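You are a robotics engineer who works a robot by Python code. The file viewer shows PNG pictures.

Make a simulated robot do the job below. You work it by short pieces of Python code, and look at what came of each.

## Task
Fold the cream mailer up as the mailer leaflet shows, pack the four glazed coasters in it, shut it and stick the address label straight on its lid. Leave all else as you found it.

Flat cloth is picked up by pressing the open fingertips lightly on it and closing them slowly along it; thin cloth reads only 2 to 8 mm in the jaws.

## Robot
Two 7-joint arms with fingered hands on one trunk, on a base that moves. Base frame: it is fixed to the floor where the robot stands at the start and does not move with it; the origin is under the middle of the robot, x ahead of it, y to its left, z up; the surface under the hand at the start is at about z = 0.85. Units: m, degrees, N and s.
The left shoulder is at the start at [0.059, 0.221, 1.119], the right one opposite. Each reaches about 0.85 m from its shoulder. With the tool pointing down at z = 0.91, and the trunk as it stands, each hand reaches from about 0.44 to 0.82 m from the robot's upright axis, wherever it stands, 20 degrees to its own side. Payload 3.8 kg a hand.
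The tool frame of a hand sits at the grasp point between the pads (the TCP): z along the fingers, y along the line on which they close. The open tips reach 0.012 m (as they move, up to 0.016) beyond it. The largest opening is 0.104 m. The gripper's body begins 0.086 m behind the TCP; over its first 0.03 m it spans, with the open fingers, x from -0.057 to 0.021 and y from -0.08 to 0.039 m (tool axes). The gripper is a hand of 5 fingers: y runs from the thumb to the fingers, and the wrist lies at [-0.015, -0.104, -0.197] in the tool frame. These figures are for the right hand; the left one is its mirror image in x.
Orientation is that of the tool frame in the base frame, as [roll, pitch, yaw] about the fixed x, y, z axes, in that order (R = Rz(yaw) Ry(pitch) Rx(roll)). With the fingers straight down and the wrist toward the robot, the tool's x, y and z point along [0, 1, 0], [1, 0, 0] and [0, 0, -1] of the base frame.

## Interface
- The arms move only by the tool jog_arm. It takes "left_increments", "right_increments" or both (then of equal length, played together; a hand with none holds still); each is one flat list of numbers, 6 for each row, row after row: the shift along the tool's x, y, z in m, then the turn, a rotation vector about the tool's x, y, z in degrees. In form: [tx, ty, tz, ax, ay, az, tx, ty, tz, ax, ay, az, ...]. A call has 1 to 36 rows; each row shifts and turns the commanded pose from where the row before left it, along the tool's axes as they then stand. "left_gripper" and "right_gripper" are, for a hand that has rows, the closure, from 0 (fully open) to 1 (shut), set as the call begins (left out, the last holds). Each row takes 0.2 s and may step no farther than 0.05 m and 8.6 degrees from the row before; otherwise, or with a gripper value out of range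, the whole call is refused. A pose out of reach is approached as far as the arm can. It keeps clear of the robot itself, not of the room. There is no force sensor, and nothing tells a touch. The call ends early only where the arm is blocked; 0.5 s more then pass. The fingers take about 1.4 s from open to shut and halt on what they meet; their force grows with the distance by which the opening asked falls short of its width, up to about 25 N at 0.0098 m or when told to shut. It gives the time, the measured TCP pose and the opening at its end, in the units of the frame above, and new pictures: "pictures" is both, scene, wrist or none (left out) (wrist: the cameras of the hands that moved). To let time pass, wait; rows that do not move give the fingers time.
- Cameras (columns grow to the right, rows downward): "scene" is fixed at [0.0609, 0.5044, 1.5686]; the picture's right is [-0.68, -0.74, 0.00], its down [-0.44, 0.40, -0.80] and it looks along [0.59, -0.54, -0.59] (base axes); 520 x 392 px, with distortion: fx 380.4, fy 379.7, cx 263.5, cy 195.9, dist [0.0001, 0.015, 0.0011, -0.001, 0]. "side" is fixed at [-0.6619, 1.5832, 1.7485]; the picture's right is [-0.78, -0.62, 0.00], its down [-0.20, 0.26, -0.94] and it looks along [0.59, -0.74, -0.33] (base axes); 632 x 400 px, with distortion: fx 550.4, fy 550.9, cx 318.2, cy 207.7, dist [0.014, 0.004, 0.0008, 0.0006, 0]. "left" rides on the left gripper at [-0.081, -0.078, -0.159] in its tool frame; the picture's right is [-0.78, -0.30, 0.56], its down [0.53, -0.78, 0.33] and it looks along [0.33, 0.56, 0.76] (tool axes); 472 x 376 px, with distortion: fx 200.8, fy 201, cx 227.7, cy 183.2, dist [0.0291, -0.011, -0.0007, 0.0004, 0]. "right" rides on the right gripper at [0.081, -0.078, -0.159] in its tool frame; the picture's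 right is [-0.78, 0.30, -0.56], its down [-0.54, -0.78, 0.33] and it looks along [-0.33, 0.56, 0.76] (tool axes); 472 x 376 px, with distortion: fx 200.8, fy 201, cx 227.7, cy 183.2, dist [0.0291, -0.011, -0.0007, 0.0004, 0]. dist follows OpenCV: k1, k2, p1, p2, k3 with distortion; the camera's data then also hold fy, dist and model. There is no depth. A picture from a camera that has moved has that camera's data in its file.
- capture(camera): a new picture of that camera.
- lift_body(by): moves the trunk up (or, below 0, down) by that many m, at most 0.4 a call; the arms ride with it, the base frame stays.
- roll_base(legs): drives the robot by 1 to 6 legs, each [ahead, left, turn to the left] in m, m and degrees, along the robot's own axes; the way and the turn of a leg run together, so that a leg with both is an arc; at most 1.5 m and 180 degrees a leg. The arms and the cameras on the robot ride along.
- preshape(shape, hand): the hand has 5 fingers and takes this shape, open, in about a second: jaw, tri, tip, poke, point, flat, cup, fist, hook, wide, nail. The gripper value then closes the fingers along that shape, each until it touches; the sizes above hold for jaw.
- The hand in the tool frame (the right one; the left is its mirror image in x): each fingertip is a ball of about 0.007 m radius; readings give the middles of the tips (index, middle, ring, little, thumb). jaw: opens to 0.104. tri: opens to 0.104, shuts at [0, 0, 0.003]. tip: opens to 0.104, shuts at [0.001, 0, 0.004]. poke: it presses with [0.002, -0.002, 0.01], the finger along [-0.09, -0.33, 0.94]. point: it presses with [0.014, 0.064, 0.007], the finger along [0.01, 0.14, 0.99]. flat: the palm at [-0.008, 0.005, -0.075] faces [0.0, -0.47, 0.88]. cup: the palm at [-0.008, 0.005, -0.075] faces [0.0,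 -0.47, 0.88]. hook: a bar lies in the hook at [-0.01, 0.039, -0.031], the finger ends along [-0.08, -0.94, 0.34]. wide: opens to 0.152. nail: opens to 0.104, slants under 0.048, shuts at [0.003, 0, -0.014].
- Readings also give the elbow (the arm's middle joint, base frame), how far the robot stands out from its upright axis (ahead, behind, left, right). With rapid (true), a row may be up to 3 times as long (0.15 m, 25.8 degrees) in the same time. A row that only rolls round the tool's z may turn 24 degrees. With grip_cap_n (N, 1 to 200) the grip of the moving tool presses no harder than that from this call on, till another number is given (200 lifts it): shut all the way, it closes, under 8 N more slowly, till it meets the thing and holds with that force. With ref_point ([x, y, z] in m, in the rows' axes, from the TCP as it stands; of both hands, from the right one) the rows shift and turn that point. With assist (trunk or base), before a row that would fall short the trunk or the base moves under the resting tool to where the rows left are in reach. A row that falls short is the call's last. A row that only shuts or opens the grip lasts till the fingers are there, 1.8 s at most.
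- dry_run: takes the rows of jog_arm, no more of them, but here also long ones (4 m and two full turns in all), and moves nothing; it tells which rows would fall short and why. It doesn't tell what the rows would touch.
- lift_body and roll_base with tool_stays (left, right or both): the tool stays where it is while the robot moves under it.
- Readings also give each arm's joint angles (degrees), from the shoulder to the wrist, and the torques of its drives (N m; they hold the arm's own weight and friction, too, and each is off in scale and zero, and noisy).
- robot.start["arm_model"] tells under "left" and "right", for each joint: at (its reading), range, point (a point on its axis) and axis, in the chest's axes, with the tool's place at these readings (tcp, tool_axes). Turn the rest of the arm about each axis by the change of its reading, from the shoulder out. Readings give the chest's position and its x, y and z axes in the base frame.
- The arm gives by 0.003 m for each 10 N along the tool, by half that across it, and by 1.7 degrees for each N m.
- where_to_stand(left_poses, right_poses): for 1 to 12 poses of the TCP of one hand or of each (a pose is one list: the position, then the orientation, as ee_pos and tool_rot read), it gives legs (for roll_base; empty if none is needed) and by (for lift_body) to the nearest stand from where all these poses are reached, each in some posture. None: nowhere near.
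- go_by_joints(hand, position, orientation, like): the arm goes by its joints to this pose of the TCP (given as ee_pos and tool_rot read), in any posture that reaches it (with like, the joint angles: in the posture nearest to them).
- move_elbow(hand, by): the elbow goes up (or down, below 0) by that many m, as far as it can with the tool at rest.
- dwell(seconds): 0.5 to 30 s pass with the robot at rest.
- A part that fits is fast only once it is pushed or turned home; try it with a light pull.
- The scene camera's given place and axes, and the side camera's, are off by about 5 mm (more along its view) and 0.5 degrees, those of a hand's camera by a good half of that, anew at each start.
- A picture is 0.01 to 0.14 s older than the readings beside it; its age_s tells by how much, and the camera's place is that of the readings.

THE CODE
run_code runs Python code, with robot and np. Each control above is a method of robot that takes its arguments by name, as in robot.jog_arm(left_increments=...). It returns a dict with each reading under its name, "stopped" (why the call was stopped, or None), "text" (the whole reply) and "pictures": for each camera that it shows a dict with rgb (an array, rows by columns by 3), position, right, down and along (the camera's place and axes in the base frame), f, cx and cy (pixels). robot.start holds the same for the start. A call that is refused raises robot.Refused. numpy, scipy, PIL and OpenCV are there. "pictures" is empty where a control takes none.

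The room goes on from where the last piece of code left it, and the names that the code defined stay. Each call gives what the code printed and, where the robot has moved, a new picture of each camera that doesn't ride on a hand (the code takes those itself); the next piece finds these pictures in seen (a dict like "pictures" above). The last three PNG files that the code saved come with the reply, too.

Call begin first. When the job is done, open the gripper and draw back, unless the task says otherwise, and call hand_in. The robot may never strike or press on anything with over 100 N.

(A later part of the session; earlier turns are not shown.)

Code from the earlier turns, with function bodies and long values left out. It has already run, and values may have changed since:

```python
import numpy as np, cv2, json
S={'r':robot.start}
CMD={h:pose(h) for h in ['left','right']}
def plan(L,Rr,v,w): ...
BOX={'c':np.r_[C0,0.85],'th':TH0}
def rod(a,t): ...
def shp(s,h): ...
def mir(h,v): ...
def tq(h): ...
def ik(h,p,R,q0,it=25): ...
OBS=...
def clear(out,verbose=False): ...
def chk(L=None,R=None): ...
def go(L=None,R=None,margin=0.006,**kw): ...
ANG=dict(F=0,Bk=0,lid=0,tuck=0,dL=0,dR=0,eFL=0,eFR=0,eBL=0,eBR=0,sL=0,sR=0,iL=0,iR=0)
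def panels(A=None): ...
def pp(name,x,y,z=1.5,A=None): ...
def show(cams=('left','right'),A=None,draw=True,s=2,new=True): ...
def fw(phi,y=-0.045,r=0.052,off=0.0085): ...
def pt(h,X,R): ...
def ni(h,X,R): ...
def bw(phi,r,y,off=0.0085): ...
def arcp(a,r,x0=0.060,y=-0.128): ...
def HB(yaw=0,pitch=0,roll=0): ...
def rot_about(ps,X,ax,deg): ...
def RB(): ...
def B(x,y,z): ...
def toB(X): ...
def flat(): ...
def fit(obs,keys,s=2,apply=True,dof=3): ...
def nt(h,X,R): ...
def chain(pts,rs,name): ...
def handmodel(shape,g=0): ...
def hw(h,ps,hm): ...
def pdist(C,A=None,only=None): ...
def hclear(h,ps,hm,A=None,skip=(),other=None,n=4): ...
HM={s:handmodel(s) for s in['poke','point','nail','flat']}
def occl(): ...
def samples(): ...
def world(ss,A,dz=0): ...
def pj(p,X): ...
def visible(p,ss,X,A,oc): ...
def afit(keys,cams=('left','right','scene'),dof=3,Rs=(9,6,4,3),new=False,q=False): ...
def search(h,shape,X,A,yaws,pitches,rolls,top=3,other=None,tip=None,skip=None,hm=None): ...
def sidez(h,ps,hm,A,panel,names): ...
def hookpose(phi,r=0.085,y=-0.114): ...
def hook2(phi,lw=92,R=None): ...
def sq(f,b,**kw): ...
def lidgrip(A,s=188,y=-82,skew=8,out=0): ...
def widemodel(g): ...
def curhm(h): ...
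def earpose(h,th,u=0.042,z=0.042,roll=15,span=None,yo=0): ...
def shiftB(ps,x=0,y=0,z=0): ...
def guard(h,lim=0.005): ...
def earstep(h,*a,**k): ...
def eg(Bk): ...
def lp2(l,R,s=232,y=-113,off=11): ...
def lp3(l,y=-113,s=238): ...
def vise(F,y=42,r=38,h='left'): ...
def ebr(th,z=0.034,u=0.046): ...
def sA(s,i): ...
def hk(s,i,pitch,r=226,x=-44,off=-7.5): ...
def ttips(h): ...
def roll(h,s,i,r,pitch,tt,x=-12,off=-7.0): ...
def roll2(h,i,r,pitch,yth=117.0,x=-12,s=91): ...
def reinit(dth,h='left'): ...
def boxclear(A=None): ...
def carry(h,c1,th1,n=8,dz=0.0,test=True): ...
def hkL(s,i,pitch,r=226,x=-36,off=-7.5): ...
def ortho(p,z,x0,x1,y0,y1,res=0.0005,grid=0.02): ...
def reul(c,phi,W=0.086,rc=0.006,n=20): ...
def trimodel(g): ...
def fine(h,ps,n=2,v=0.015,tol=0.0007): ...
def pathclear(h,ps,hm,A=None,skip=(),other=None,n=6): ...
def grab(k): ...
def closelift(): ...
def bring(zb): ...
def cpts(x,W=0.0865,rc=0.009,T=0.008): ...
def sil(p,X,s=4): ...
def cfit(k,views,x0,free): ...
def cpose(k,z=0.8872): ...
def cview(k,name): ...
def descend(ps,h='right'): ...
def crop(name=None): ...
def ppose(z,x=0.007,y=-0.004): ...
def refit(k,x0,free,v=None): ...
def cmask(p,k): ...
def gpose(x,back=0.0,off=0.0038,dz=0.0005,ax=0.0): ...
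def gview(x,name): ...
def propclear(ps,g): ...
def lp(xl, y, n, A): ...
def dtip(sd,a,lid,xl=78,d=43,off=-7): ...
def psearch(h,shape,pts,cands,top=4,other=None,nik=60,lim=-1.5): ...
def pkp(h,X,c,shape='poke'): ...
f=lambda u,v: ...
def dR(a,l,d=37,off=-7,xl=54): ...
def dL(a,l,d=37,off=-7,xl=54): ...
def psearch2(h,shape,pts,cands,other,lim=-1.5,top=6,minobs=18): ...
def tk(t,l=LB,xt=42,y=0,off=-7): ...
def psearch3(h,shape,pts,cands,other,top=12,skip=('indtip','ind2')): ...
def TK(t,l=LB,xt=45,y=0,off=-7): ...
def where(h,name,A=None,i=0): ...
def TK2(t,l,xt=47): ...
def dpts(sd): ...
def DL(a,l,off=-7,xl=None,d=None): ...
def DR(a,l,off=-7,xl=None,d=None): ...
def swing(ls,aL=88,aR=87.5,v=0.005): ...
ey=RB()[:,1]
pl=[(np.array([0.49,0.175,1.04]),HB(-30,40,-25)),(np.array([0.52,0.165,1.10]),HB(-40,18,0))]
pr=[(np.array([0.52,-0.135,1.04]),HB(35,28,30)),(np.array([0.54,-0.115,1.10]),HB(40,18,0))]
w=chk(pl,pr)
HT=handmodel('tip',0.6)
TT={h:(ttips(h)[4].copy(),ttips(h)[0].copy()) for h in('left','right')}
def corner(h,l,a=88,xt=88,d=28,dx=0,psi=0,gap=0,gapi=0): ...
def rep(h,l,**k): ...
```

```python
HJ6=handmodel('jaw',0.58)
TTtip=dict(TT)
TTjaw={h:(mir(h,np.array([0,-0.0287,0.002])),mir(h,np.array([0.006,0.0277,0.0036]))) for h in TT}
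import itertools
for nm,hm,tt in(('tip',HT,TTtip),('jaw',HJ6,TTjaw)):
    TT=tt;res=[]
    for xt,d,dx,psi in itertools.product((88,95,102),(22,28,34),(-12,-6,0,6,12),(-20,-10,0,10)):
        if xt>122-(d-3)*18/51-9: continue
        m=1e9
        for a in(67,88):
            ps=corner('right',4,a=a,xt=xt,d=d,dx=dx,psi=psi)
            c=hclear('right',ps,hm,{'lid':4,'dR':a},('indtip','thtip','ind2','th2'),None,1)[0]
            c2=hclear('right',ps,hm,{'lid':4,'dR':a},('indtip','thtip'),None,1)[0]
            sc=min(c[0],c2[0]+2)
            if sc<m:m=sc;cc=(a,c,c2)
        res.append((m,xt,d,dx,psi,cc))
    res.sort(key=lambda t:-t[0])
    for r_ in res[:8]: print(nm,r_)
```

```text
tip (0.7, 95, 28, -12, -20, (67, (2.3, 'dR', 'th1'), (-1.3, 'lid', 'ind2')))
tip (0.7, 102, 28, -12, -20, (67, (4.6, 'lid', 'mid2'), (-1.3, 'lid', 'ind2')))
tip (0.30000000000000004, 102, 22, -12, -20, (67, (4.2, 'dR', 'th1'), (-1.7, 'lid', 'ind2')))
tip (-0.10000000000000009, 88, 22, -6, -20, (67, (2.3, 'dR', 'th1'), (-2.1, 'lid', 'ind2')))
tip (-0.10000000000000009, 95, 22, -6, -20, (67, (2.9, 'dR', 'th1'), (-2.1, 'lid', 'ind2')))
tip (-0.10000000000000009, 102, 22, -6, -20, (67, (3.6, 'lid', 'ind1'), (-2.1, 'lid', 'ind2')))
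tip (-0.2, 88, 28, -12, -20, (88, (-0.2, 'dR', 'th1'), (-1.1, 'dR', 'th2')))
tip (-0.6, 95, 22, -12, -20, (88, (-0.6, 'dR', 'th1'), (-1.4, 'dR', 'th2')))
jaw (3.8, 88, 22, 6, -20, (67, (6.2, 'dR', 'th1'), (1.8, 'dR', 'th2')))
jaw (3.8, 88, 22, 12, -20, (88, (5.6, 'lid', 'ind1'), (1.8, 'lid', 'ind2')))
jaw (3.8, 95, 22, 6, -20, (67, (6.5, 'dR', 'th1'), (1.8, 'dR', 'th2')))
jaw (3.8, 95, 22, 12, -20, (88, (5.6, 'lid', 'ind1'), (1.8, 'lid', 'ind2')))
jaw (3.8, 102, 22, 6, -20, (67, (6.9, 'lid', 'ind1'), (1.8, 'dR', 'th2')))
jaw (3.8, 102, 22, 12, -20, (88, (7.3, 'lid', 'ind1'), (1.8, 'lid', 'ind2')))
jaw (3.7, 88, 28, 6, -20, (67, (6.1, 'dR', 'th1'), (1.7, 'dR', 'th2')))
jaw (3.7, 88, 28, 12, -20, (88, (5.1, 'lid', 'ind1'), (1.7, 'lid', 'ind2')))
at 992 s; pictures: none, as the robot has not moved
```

```python
for h in('left','right'): print(hclear(h,CMD[h],handmodel('jaw',0)))
shp('jaw','left');shp('jaw','right')
go(gl=0.58,gr=0.58,q=True);go(gl=0.58,gr=0.58,q=True);go(gl=0.58,gr=0.58)
print(ttips('left'));print(ttips('right'))
HT=HJ6;TT={h:(ttips(h)[4].copy(),ttips(h)[0].copy()) for h in('left','right')}
for h in('left','right'):
    for l,dx,psi in((4,6,-10),(4,6,-15),(4,12,-15),(30,6,-12),(55,0,-12),(55,-6,-12)):
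        rep(h,l,xt=94,d=27,dx=dx,psi=psi)
for psi in(-8,-12,-16):
    ps=corner('left',4,a=64,xt=94,d=27,dx=8,psi=psi,gap=5,gapi=5);print(psi,clear(plan(ps,None,0.02,6))['left shelf'])
```

```text
[(41.6, 'shelf', 'flange'), (61.8, 'tuck', 'indtip'), (67.1, 'lid', 'indtip'), (73.1, 'dL', 'indtip')]
[(59.6, 'tuck', 'indtip'), (67.1, 'lid', 'indtip'), (73.0, 'dR', 'indtip'), (84.9, 'ledge', 'littip')]
left p [0.519  0.1651 1.1011] err mm [-1.   0.1  1.1] rot err [-0.  -0.   0.1] w 0.0432 q [60.7, 34.6, -26.7, 101.6, 59.5, -76.3, 2.0] elb [0.1769, 0.4024, 1.0488]
right p [ 0.5399 -0.1138  1.1006] err mm [-0.1  1.2  0.6] rot err [-0.1 -0.   0. ] w 0.0443 q [61.1, 35.4, -23.5, 95.0, 68.0, -76.8, -10.5] elb [0.2048, -0.3547, 1.0546]
[[-0.006   0.0292  0.0035]
 [ 0.0105  0.0287  0.0034]
 [ 0.0269  0.0298  0.0012]
 [ 0.0429  0.0327 -0.0122]
 [ 0.0002 -0.0303  0.0027]]
[[ 0.0056  0.0296  0.004 ]
 [-0.0106  0.029   0.0043]
 [-0.0267  0.0305  0.0005]
 [-0.0419  0.0316 -0.0119]
 [-0.     -0.0291  0.0032]]
l 4 {'xt': 94, 'd': 27, 'dx': 6, 'psi': -10} [0.556 0.112 1.013] [(-0.3, 'dL', 'th2'), (0.4, 'lid', 'ind2')] [(72.4, 'ledge', 'lit0')] [67, 22, -35, 74, 67, -77, -12] 0.0
l 4 {'xt': 94, 'd': 27, 'dx': 6, 'psi': -15} [0.556 0.112 1.012] [(0.1, 'dL', 'th2'), (0.8, 'lid', 'ind2')] [(63.3, 'shelf', 'flange')] [68, 21, -34, 70, 70, -79, -13] 0.0
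l 4 {'xt': 94, 'd': 27, 'dx': 12, 'psi': -15} [0.556 0.112 1.015] [(0.4, 'lid', 'ind2'), (0.8, 'dL', 'th2')] [(50.2, 'shelf', 'flange')] [64, 22, -31, 74, 72, -75, -14] 0.0
l 30 {'xt': 94, 'd': 27, 'dx': 6, 'psi': -12} [0.514 0.108 0.999] [(-0.2, 'dL', 'th2'), (0.5, 'lid', 'ind2')] [(86.7, 'shelf', 'flange')] [46, 33, -32, 106, 53, -58, -10] 0.0
l 55 {'xt': 94, 'd': 27, 'dx': 0, 'psi': -12} [0.485 0.105 0.967] [(-0.9, 'dL', 'th2'), (0.9, 'lid', 'ind2')] [(97.4, 'table', 'th2')] [29, 38, -34, 120, 23, -40, -5] 0.0
l 55 {'xt': 94, 'd': 27, 'dx': -6, 'psi': -12} [0.488 0.105 0.966] [(-1.6, 'dL', 'th2'), (1.3, 'lid', 'ind2')] [(97.8, 'table', 'th2')] [33, 37, -37, 120, 19, -48, 1] 0.0
r 4 {'xt': 94, 'd': 27, 'dx': 6, 'psi': -10} [ 0.571 -0.056  1.013] [(-0.2, 'lid', 'ind2'), (0.8, 'dR', 'th2')] [(55.5, 'ledge', 'lit0')] [69, 22, -33, 67, 72, -80, -23] 0.0
r 4 {'xt': 94, 'd': 27, 'dx': 6, 'psi': -15} [ 0.571 -0.056  1.013] [(0.3, 'lid', 'ind2'), (1.3, 'dR', 'th2')] [(50.9, 'ledge', 'lit0')] [71, 20, -32, 61, 75, -82, -25] 0.0
r 4 {'xt': 94, 'd': 27, 'dx': 12, 'psi': -15} [ 0.571 -0.057  1.016] [(-0.1, 'lid', 'ind2'), (2.0, 'dR', 'th2')] [(54.2, 'ledge', 'lit0')] [67, 22, -29, 65, 77, -79, -26] 0.0
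r 30 {'xt': 94, 'd': 27, 'dx': 6, 'psi': -12} [ 0.529 -0.06   0.999] [(0.0, 'lid', 'ind2'), (1.0, 'dR', 'th2')] [(117.9, 'ledge', 'lit1')] [45, 34, -26, 101, 65, -60, -25] 0.0
r 55 {'xt': 94, 'd': 27, 'dx': 0, 'psi': -12} [ 0.5   -0.062  0.967] [(0.2, 'dR', 'th2'), (0.4, 'lid', 'ind2')] [(97.2, 'table', 'th2')] [25, 40, -25, 117, 47, -36, -28] 0.0
r 55 {'xt': 94, 'd': 27, 'dx': -6, 'psi': -12} [ 0.502 -0.062  0.966] [(-0.5, 'dR', 'th2'), (0.9, 'lid', 'ind2')] [(97.7, 'table', 'th2')] [29, 39, -28, 117, 39, -43, -18] 0.0
-8 (0.019, 0, 'wrist')
-12 (0.017, 0, 'wrist')
-16 (0.016, 0, 'wrist')
at 996 s; pictures: scene, side
```

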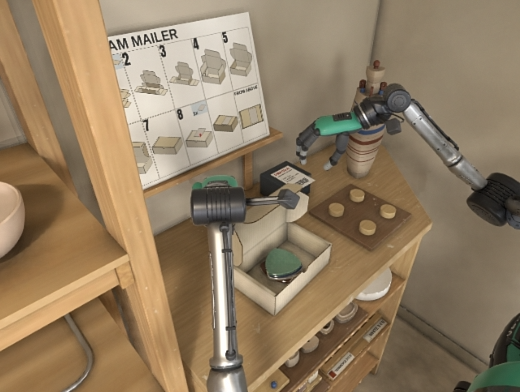

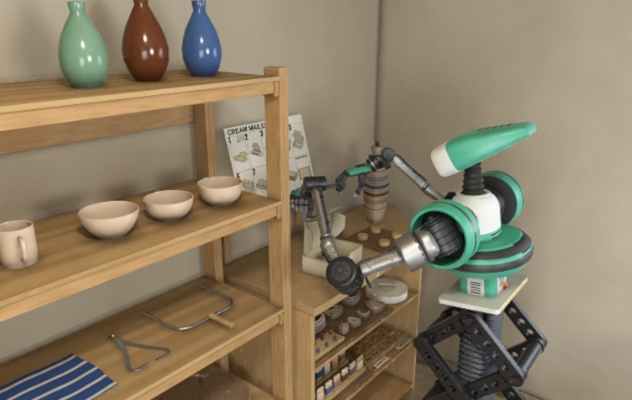

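```python
KW=dict(xt=94,d=27,dx=8,psi=-12)
def above(ps,dz): return (ps[0]+np.array([0,0,dz]),ps[1])
P0={h:corner(h,4.4,a=66,gap=6,gapi=6,**KW) for h in('left','right')}
pl=[above(P0['left'],0.06),P0['left']];pr=[above(P0['right'],0.06),P0['right']]
print(pathclear('left',pl,HT));print(pathclear('right',pr,HT,other=('left',pl[-1],HT)))
w=chk(pl,pr);print(sorted((v,k) for k,v in w.items())[:4])
for h in P0:
    I=P0[h][0]+P0[h][1]@TT[h][1];T=panels()['lid'][0];print(((I-BOX['c'])@RB()-T[:3,3])@T[:3,:3]*1000)
print(clear(plan(pl[0],None,0.3,60))['left shelf'])
```

```text
[(5.0, 'lid', 'indtip'), (5.2, 'dL', 'thtip'), (7.1, 'tuck', 'indtip'), (38.4, 'shelf', 'flange')]
[(4.5, 'lid', 'indtip'), (5.9, 'dR', 'thtip'), (6.7, 'tuck', 'indtip')]
{'left shelf': (0.018, 0, 'wrist')} {'left': array([ 67.,  22., -32.,  71.,  70., -78., -18.]), 'right': array([ 71.,  21., -31.,  61.,  75., -81., -30.])}
[((0.018, 0, 'wrist'), 'left shelf'), ((0.049, 5, 'palm'), 'right ledge'), ((0.069, 3, 'palm'), 'right leaflet'), ((0.072, 5, 'palm'), 'left ledge')]
[230.      71.1511 -13.    ]
[230.     -72.1978 -13.    ]
(0.023, 0, 'fore')
at 996 s; pictures: none, as the robot has not moved
```

```python
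go(L=pl[0],R=pr[0],v=0.015,w=5)
b0=(BOX['c'].copy(),BOX['th'])
afit(['lid','tuck','dL','dR'],cams=('left','right','scene'),new=True)
go(L=pl[1],R=pr[1],v=0.012)
afit(['lid','tuck','dL','dR'],cams=('left','right','scene'),new=True)
print(where('left','dL',i=4),where('right','dR',i=4),where('left','lid'),where('right','lid'))
show(('scene','left','right'),new=False)
```

```text
left p [0.5608 0.1259 1.0739] err mm [-0.3 -0.5  0.1] rot err [0.2 0.  0.1] w 0.0432 q [73.7, 20.8, -31.5, 69.1, 70.9, -83.1, -14.7] elb [0.2289, 0.34, 1.0899]
right p [ 0.5788 -0.0683  1.0737] err mm [ 0.1  1.3 -0.5] rot err [-0.1 -0.2 -0.1] w 0.0443 q [77.0, 20.1, -30.4, 59.5, 75.2, -85.8, -26.5] elb [0.2592, -0.2819, 1.105]
c [0.5039 0.0198 0.85  ] th 5.6  {'lid': 3.7, 'tuck': 69.7, 'dL': 63.6, 'dR': 70.2} n [135, 127, 125] med 0.55
left p [0.5625 0.1267 1.0134] err mm [ 1.4  0.3 -0.4] rot err [ 0.3 -0.1  0.2] w 0.0432 q [66.7, 21.7, -31.8, 71.0, 69.7, -78.2, -17.3] elb [0.216, 0.3434, 1.059]
right p [ 0.5786 -0.0682  1.0151] err mm [-0.1  1.4  0.9] rot err [-0.1 -0.2 -0.2] w 0.0443 q [70.3, 20.8, -30.3, 61.3, 74.3, -81.5, -29.5] elb [0.248, -0.2823, 1.0728]
c [0.5044 0.0201 0.85  ] th 5.6  {'lid': 3.9, 'tuck': 68.1, 'dL': 66.9, 'dR': 68.8} n [150, 148, 131] med 0.56
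[221.4 122.5 -16.5] [ 222.7 -122.   -10.2] [229.5  73.7 -14.2] [231.  -68.5 -12.1]
at 999 s; pictures: scene, side, v0_scene.png, v1_left.png, v2_right.png
```

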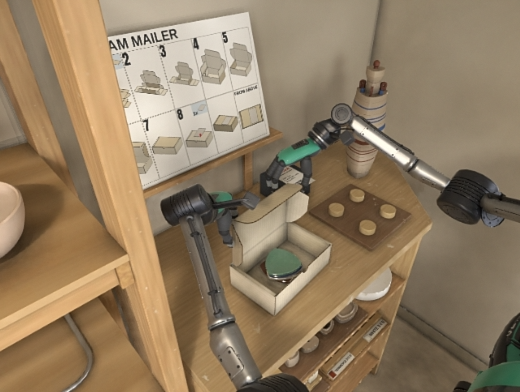

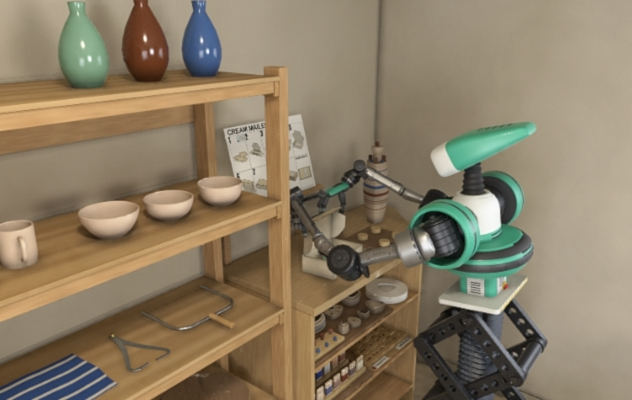

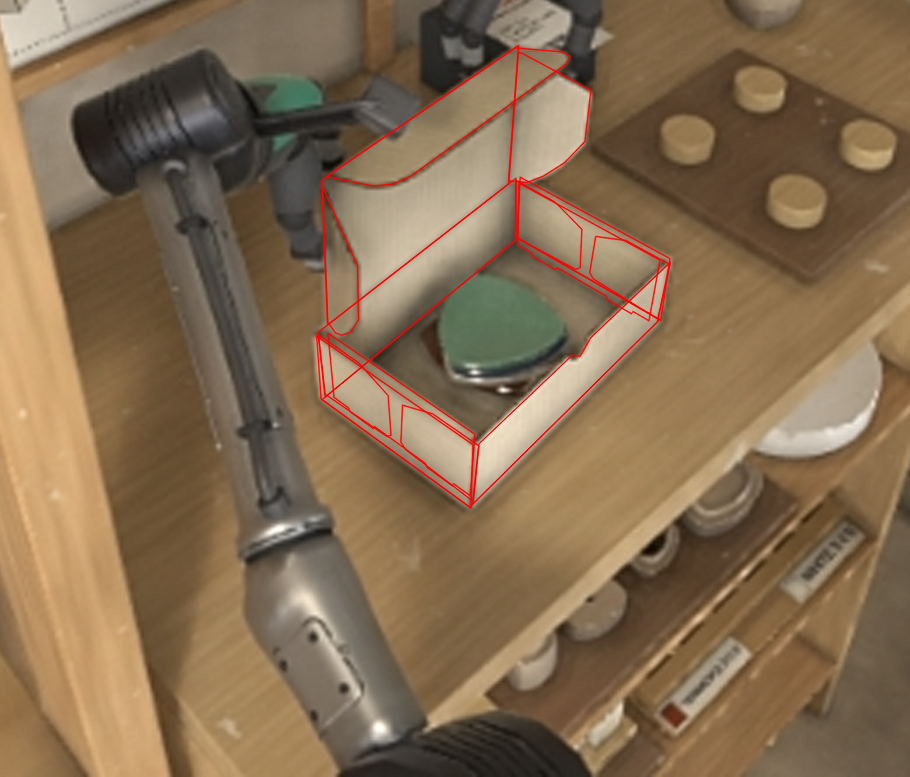

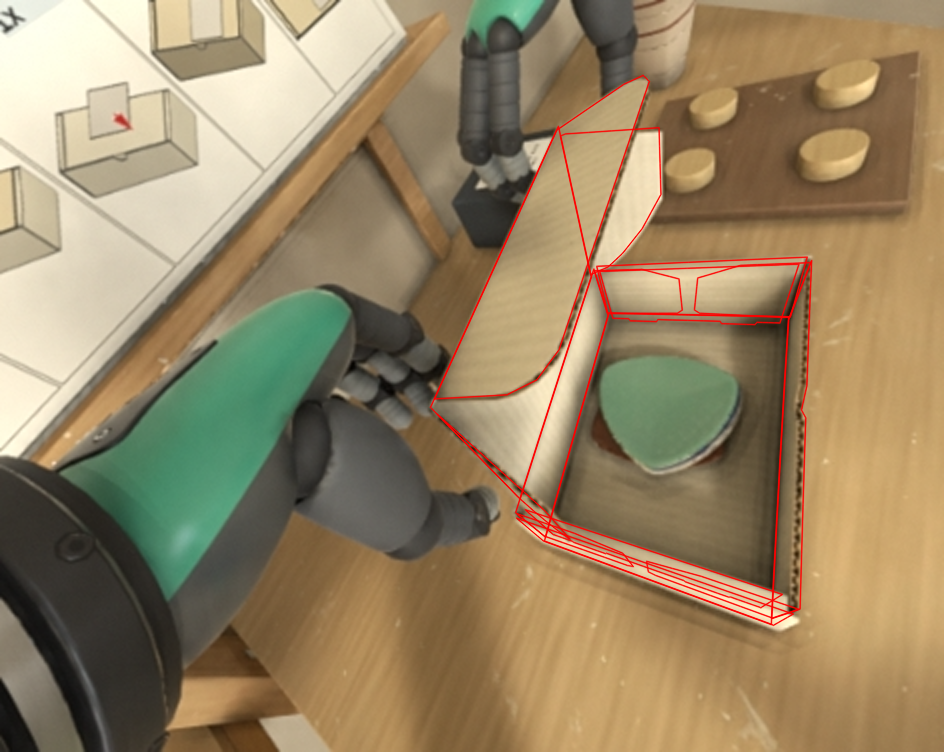

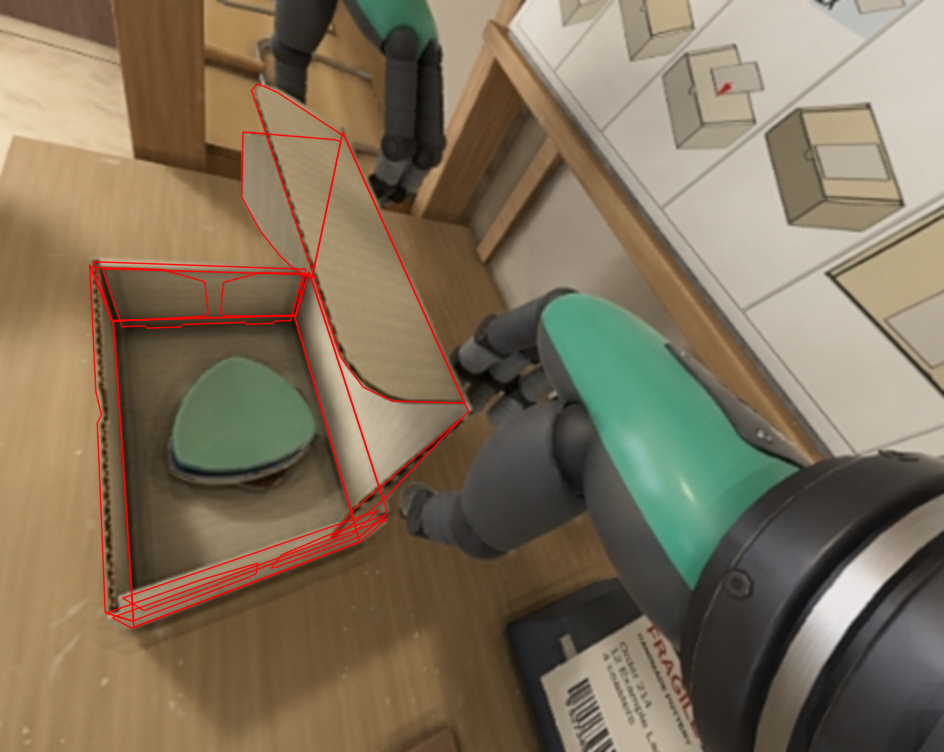

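```python
BOX['c']=np.array([0.5044,0.0213,0.85]);BOX['th']=5.5
def CP(l,aL=86,aR=86,**k):
    kw=dict(KW,**k);return corner('left',l,a=aL,**kw),corner('right',l,a=aR,**kw)
def run(seq,v=0.004):
    go(L=[s[0] for s in seq],R=[s[1] for s in seq],v=v,w=2.5)
def look(keys=('lid','tuck','dL','dR')):
    afit(list(keys),cams=('left','right','scene'),new=True)
    print(where('left','dL',i=4),where('right','dR',i=4),where('left','lid'),where('right','lid'))
    show(('scene','left','right'),new=False)
run([CP(4.5,68,68),CP(6,77,77),CP(8,86,86)])
ANG.update(lid=8,dL=85,dR=85);look()
```

```text
left p [0.5487 0.1107 1.0129] err mm [-0.3  0.2  0.1] rot err [-0.  -0.2 -0. ] w 0.045 q [62.2, 23.3, -32.1, 80.6, 65.9, -74.6, -12.0] elb [0.2015, 0.3478, 1.0418]
right p [ 0.565  -0.0579  1.0128] err mm [ 0.3  1.1 -0.4] rot err [-0.  -0.1  0.1] w 0.0426 q [64.7, 23.3, -29.5, 72.5, 72.6, -78.3, -24.8] elb [0.2343, -0.295, 1.0516]
c [0.5053 0.0202 0.85  ] th 5.5  {'lid': 9.2, 'tuck': 66.4, 'dL': 82.8, 'dR': 83.8} n [155, 140, 110] med 0.52
[222.6 123.3  -7.9] [ 221.2 -121.2   -4.5] [230.1  59.8  -8.1] [229.5 -57.2  -8.6]
at 1001 s; pictures: scene, side, v0_scene.png, v1_left.png, v2_right.png
```

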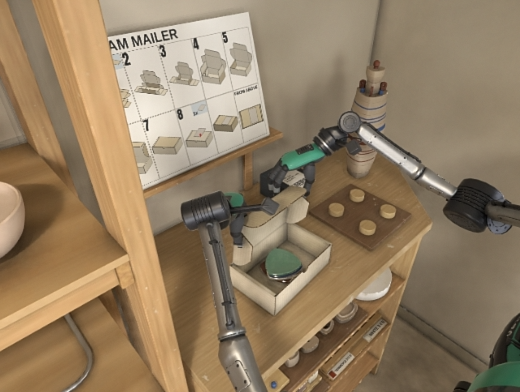

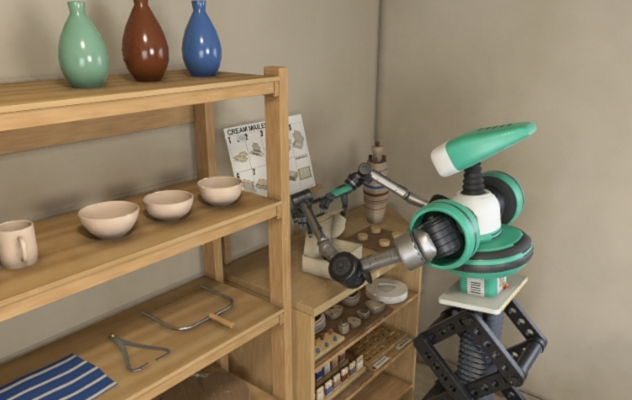

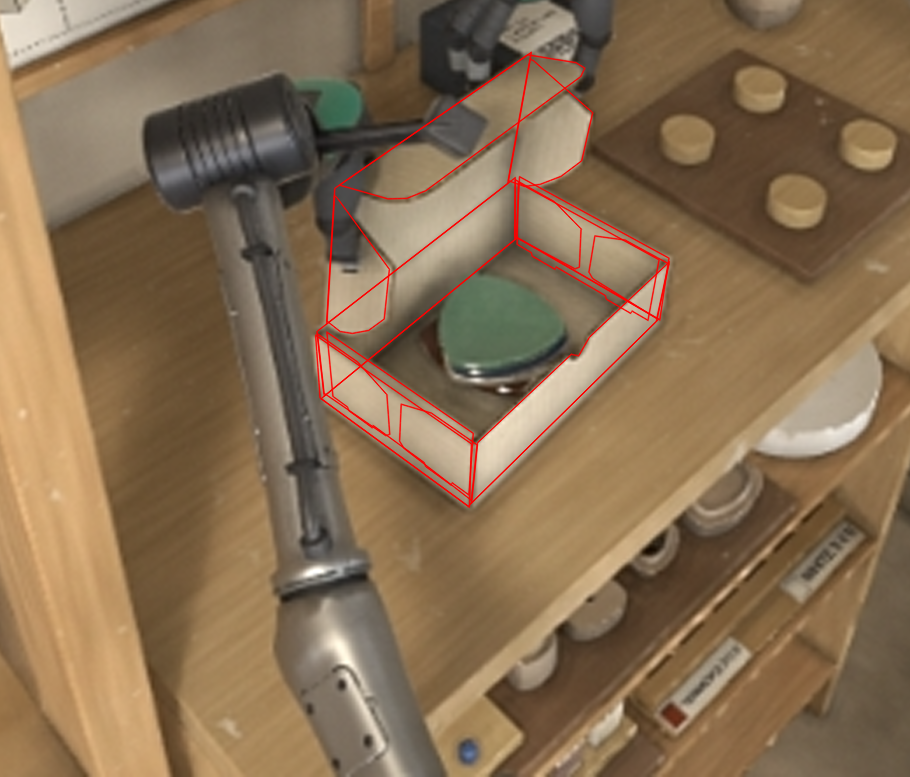

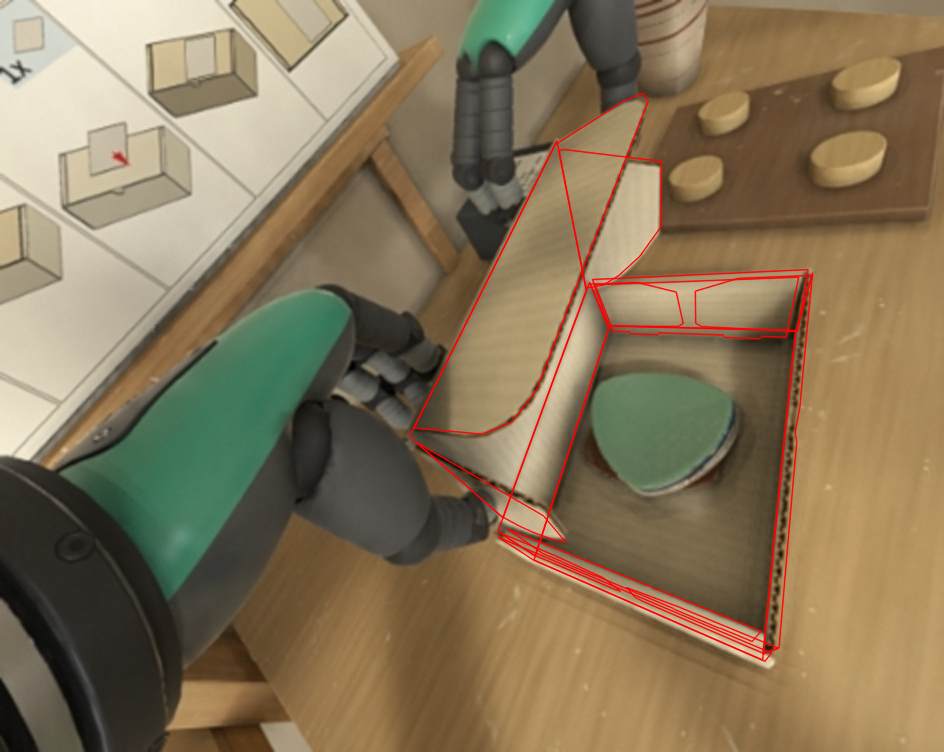

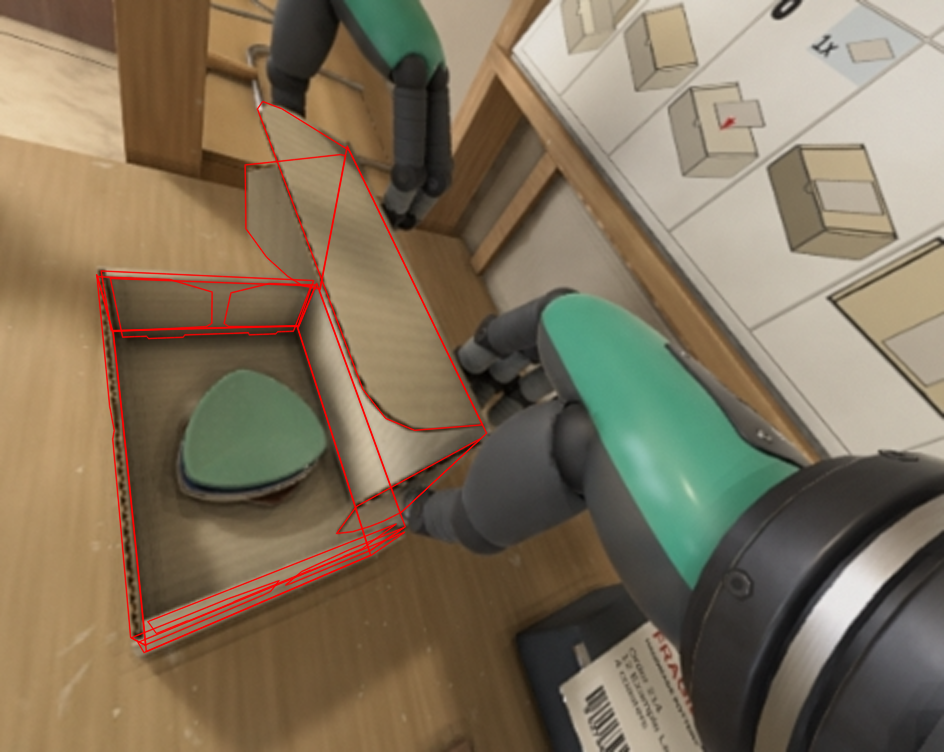

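```python
BOX['c']=np.array([0.5044,0.0213,0.85]);BOX['th']=5.5
run([CP(10,90,90,xt=93.5),CP(16,90,90,xt=92),CP(22,90,90,xt=90.5)])
ANG.update(lid=22,dL=87,dR=87);look()
```

```text
left p [0.5271 0.1065 1.0037] err mm [ 0.6 -0.3  1.1] rot err [-0.2  0.1 -0.2] w 0.0442 q [50.9, 29.5, -31.0, 98.7, 58.3, -63.9, -10.8] elb [0.1622, 0.376, 1.0027]
right p [ 0.5423 -0.0587  1.0036] err mm [0.4 0.9 0.8] rot err [-0.2  0.  -0.1] w 0.044 q [51.8, 30.9, -27.5, 92.6, 69.2, -65.9, -24.6] elb [0.189, -0.3324, 1.0076]
c [0.5051 0.0196 0.85  ] th 5.4  {'lid': 22.4, 'tuck': 62.9, 'dL': 90.4, 'dR': 89.6} n [149, 146, 73] med 0.50
[219.7 122.   -6.9] [ 219.8 -122.7   -3.7] [227.6  58.5  -7.8] [227.  -55.3  -8.1]
at 1003 s; pictures: scene, side, v0_scene.png, v1_left.png, v2_right.png
```

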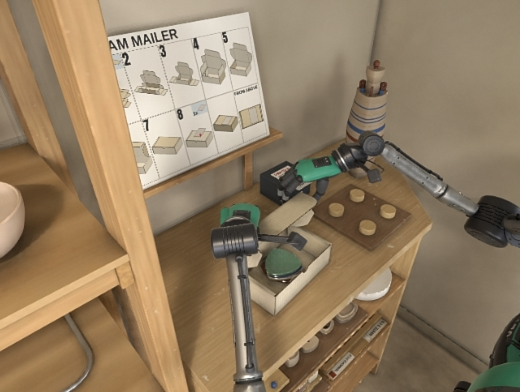

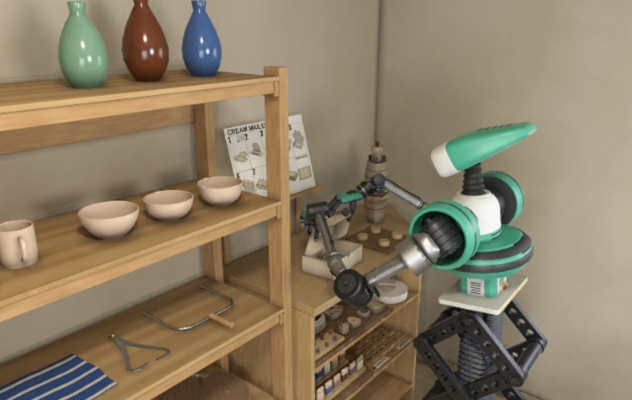

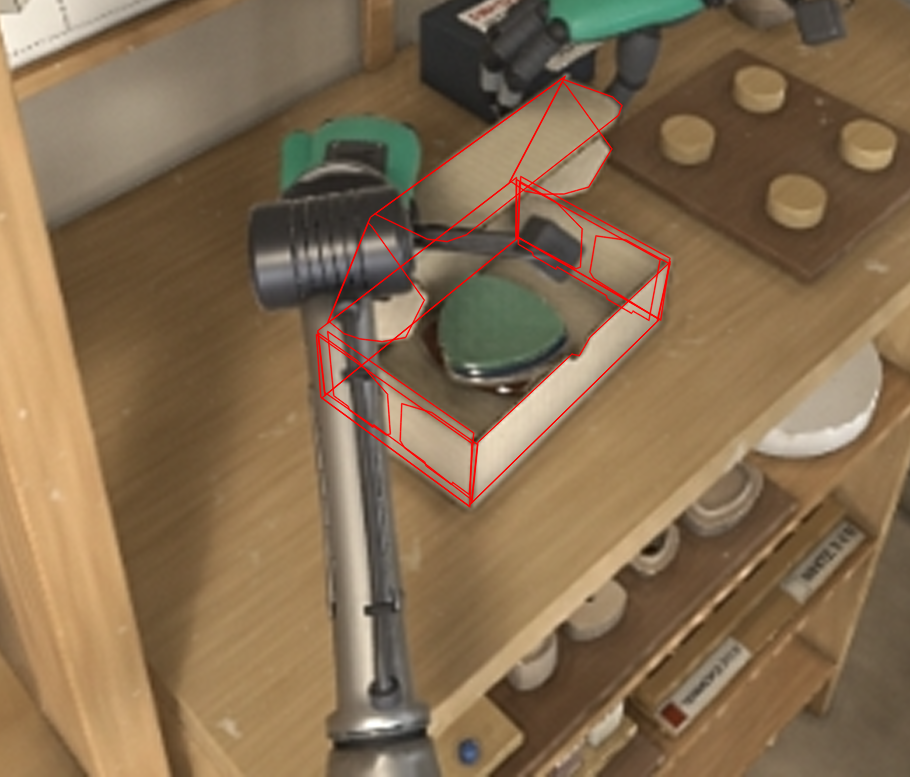

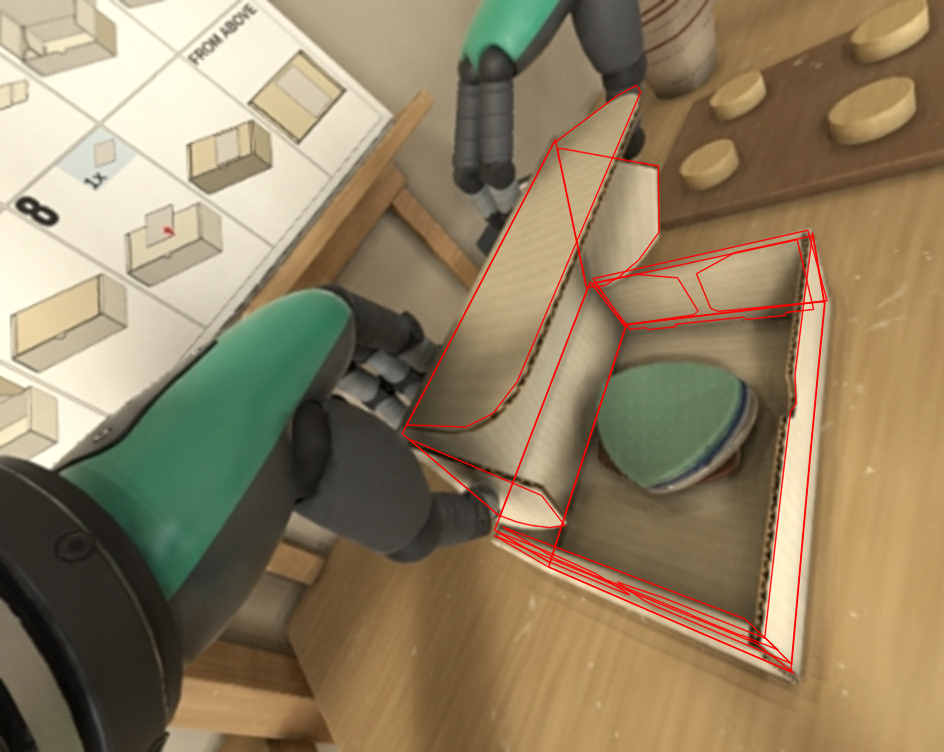

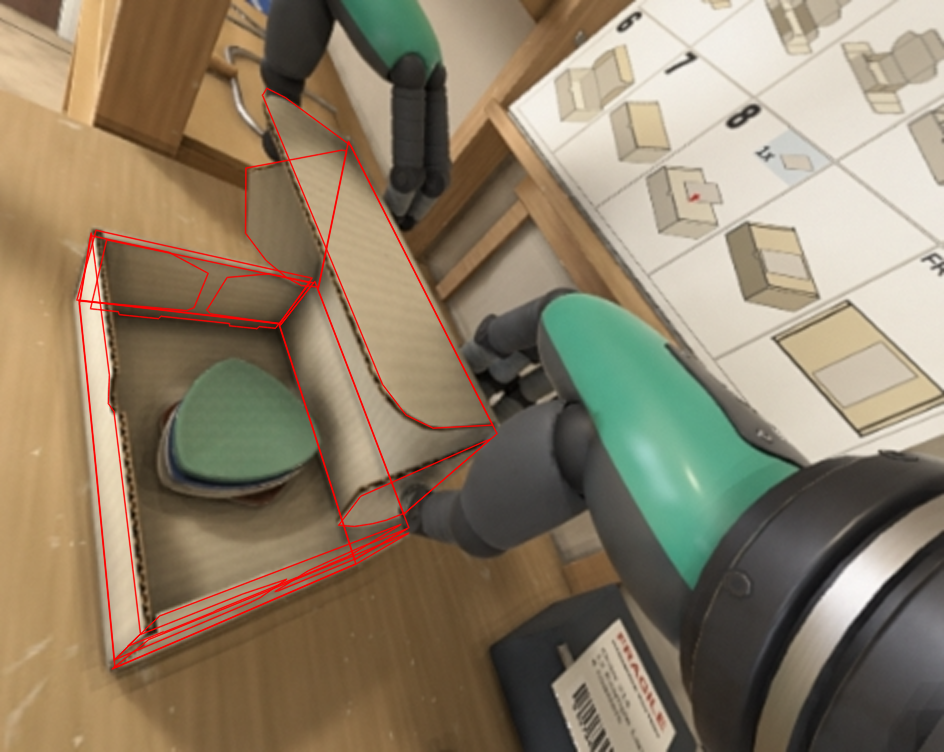

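```python
BOX['c']=np.array([0.5044,0.0213,0.85]);BOX['th']=5.5
for l in(40,56):
    s=CP(l,89,89,xt=90,dx=6);A={'lid':l,'dL':89,'dR':89}
    print(hclear('left',s[0],HT,A,('indtip','thtip','ind2','th2'),('right',s[1],HT),5))
seq=[CP(28,89,89,xt=90),CP(34,89,89,xt=90),CP(40,89,89,xt=90)]
run(seq)
ANG.update(lid=40,dL=88,dR=88);look()
```

```text
[(2.6, 'dL', 'th1'), (3.5, 'lid', 'ind1'), (6.2, 'tuck', 'ind1'), (64.9, 'iL', 'th1'), (65.0, 'sL', 'th1')]
[(2.6, 'dL', 'th1'), (3.5, 'lid', 'ind1'), (6.2, 'tuck', 'ind1'), (37.0, 'sL', 'th1'), (37.1, 'iL', 'th1')]
left p [0.5013 0.1049 0.9863] err mm [0.  0.1 0.3] rot err [-0.1  0.  -0.1] w 0.0445 q [35.6, 35.3, -29.6, 113.9, 45.0, -46.9, -12.8] elb [0.1031, 0.4007, 0.9722]
right p [ 0.5174 -0.0615  0.9868] err mm [0.7 1.  0.8] rot err [ 0.1  0.1 -0.3] w 0.0438 q [34.3, 36.6, -22.8, 108.3, 64.2, -47.5, -32.5] elb [0.1275, -0.3627, 0.9722]
c [0.5057 0.0224 0.85  ] th 5.3  {'lid': 40.8, 'tuck': 57.5, 'dL': 91.6, 'dR': 84.6} n [132, 134, 51] med 0.49
[219.6 123.   -6.6] [ 219.3 -123.3   -5.5] [227.1  56.6  -7.3] [226.7 -58.6  -8.7]
at 1005 s; pictures: scene, side, v0_scene.png, v1_left.png, v2_right.png
```

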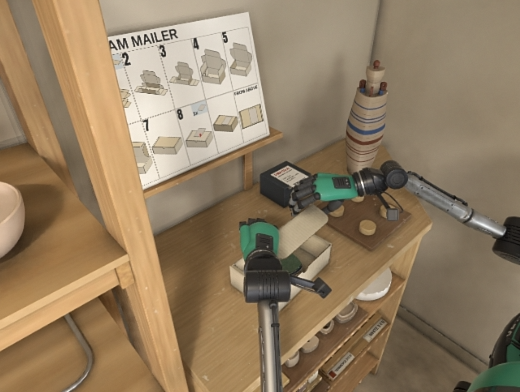

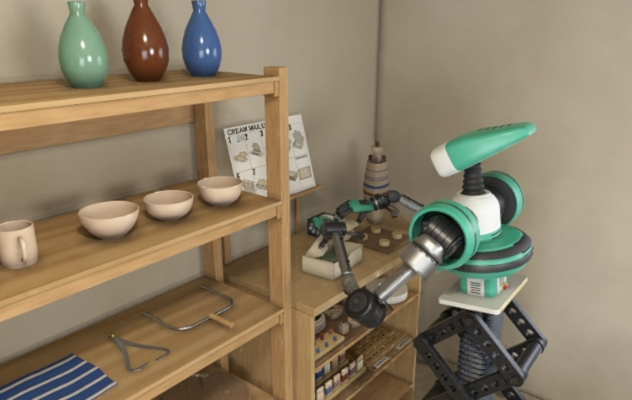

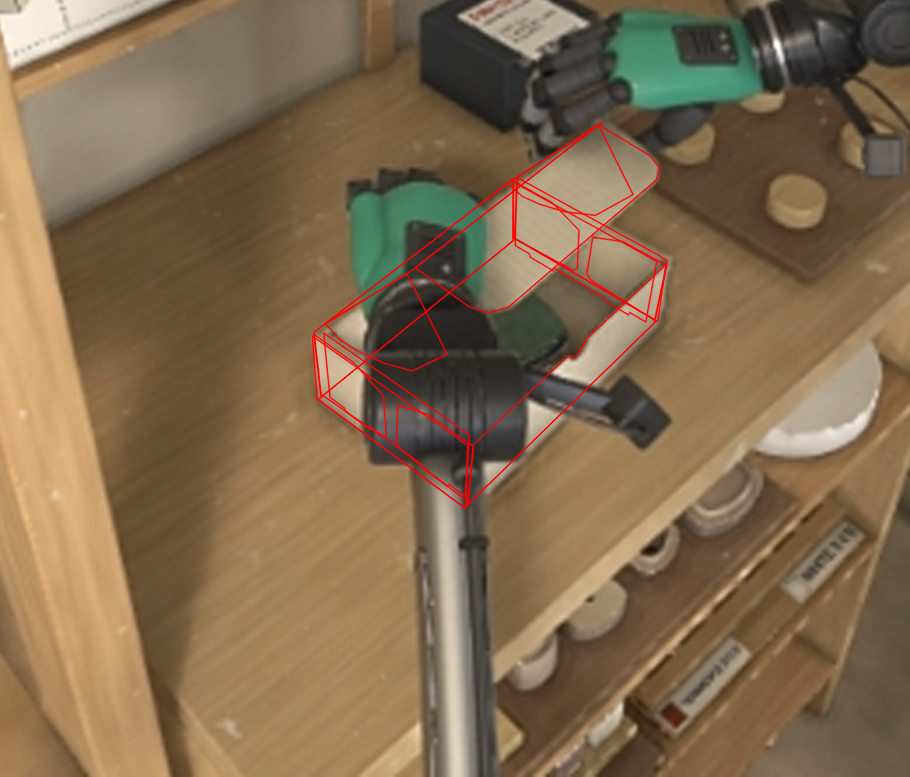

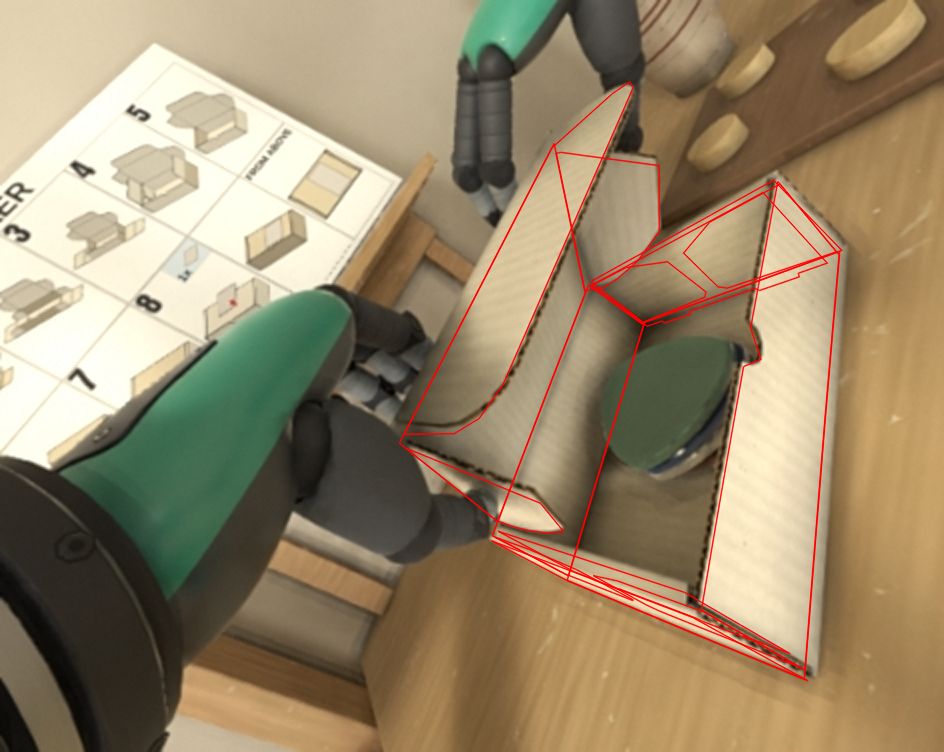

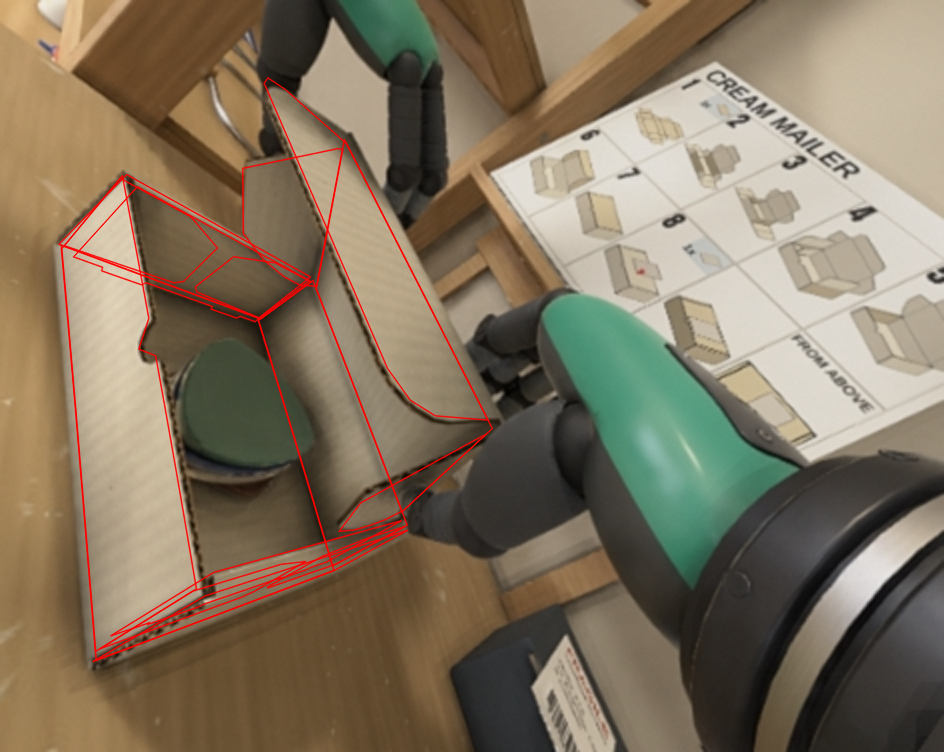

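```python
afit(['lid','tuck','dL','dR','Bk','F'],cams=('left','right','scene'),new=False,dof=6)
BOX['tilt']=np.zeros(2);ANG.update(Bk=87.5,F=87)
BOX['c']=np.array([0.5044,0.0213,0.85]);BOX['th']=5.5
seq=[CP(46,89,89,xt=90,dx=7),CP(51,89,89,xt=90,dx=6),CP(56,89,89,xt=90,dx=5)]
run(seq)
ANG.update(lid=56,dL=88,dR=88,tuck=66);look(('lid','tuck','dL','dR','Bk'))
```

```text
c [0.5045 0.0223 0.8534] th 5.4 [0.1059 3.2644] {'lid': 33.8, 'tuck': 64.5, 'dL': 90.9, 'dR': 84.6, 'Bk': 94.6, 'F': 80.3} n [138, 138, 48] med 0.40
left p [0.4844 0.1032 0.9652] err mm [-0.7  0.3  0.4] rot err [ 0.   0.2 -0.3] w 0.0438 q [22.8, 35.5, -28.8, 119.6, 28.1, -32.9, -14.7] elb [0.0576, 0.3977, 0.9444]
right p [ 0.5002 -0.0631  0.9657] err mm [-0.3  0.6  1.1] rot err [-0.3 -0.2  0. ] w 0.0435 q [21.5, 38.7, -21.6, 115.0, 58.3, -30.7, -41.6] elb [0.0773, -0.3712, 0.9523]
c [0.5051 0.0225 0.85  ] th 5.2  {'lid': 53.1, 'tuck': 61.7, 'dL': 89.7, 'dR': 87.5, 'Bk': 90.0} n [122, 123, 51] med 0.50
[217.4 123.2  -5.8] [ 216.8 -122.7   -7.6] [222.6  56.2  -7.1] [222.1 -58.4  -8.2]
at 1008 s; pictures: scene, side, v0_scene.png, v1_left.png, v2_right.png
```

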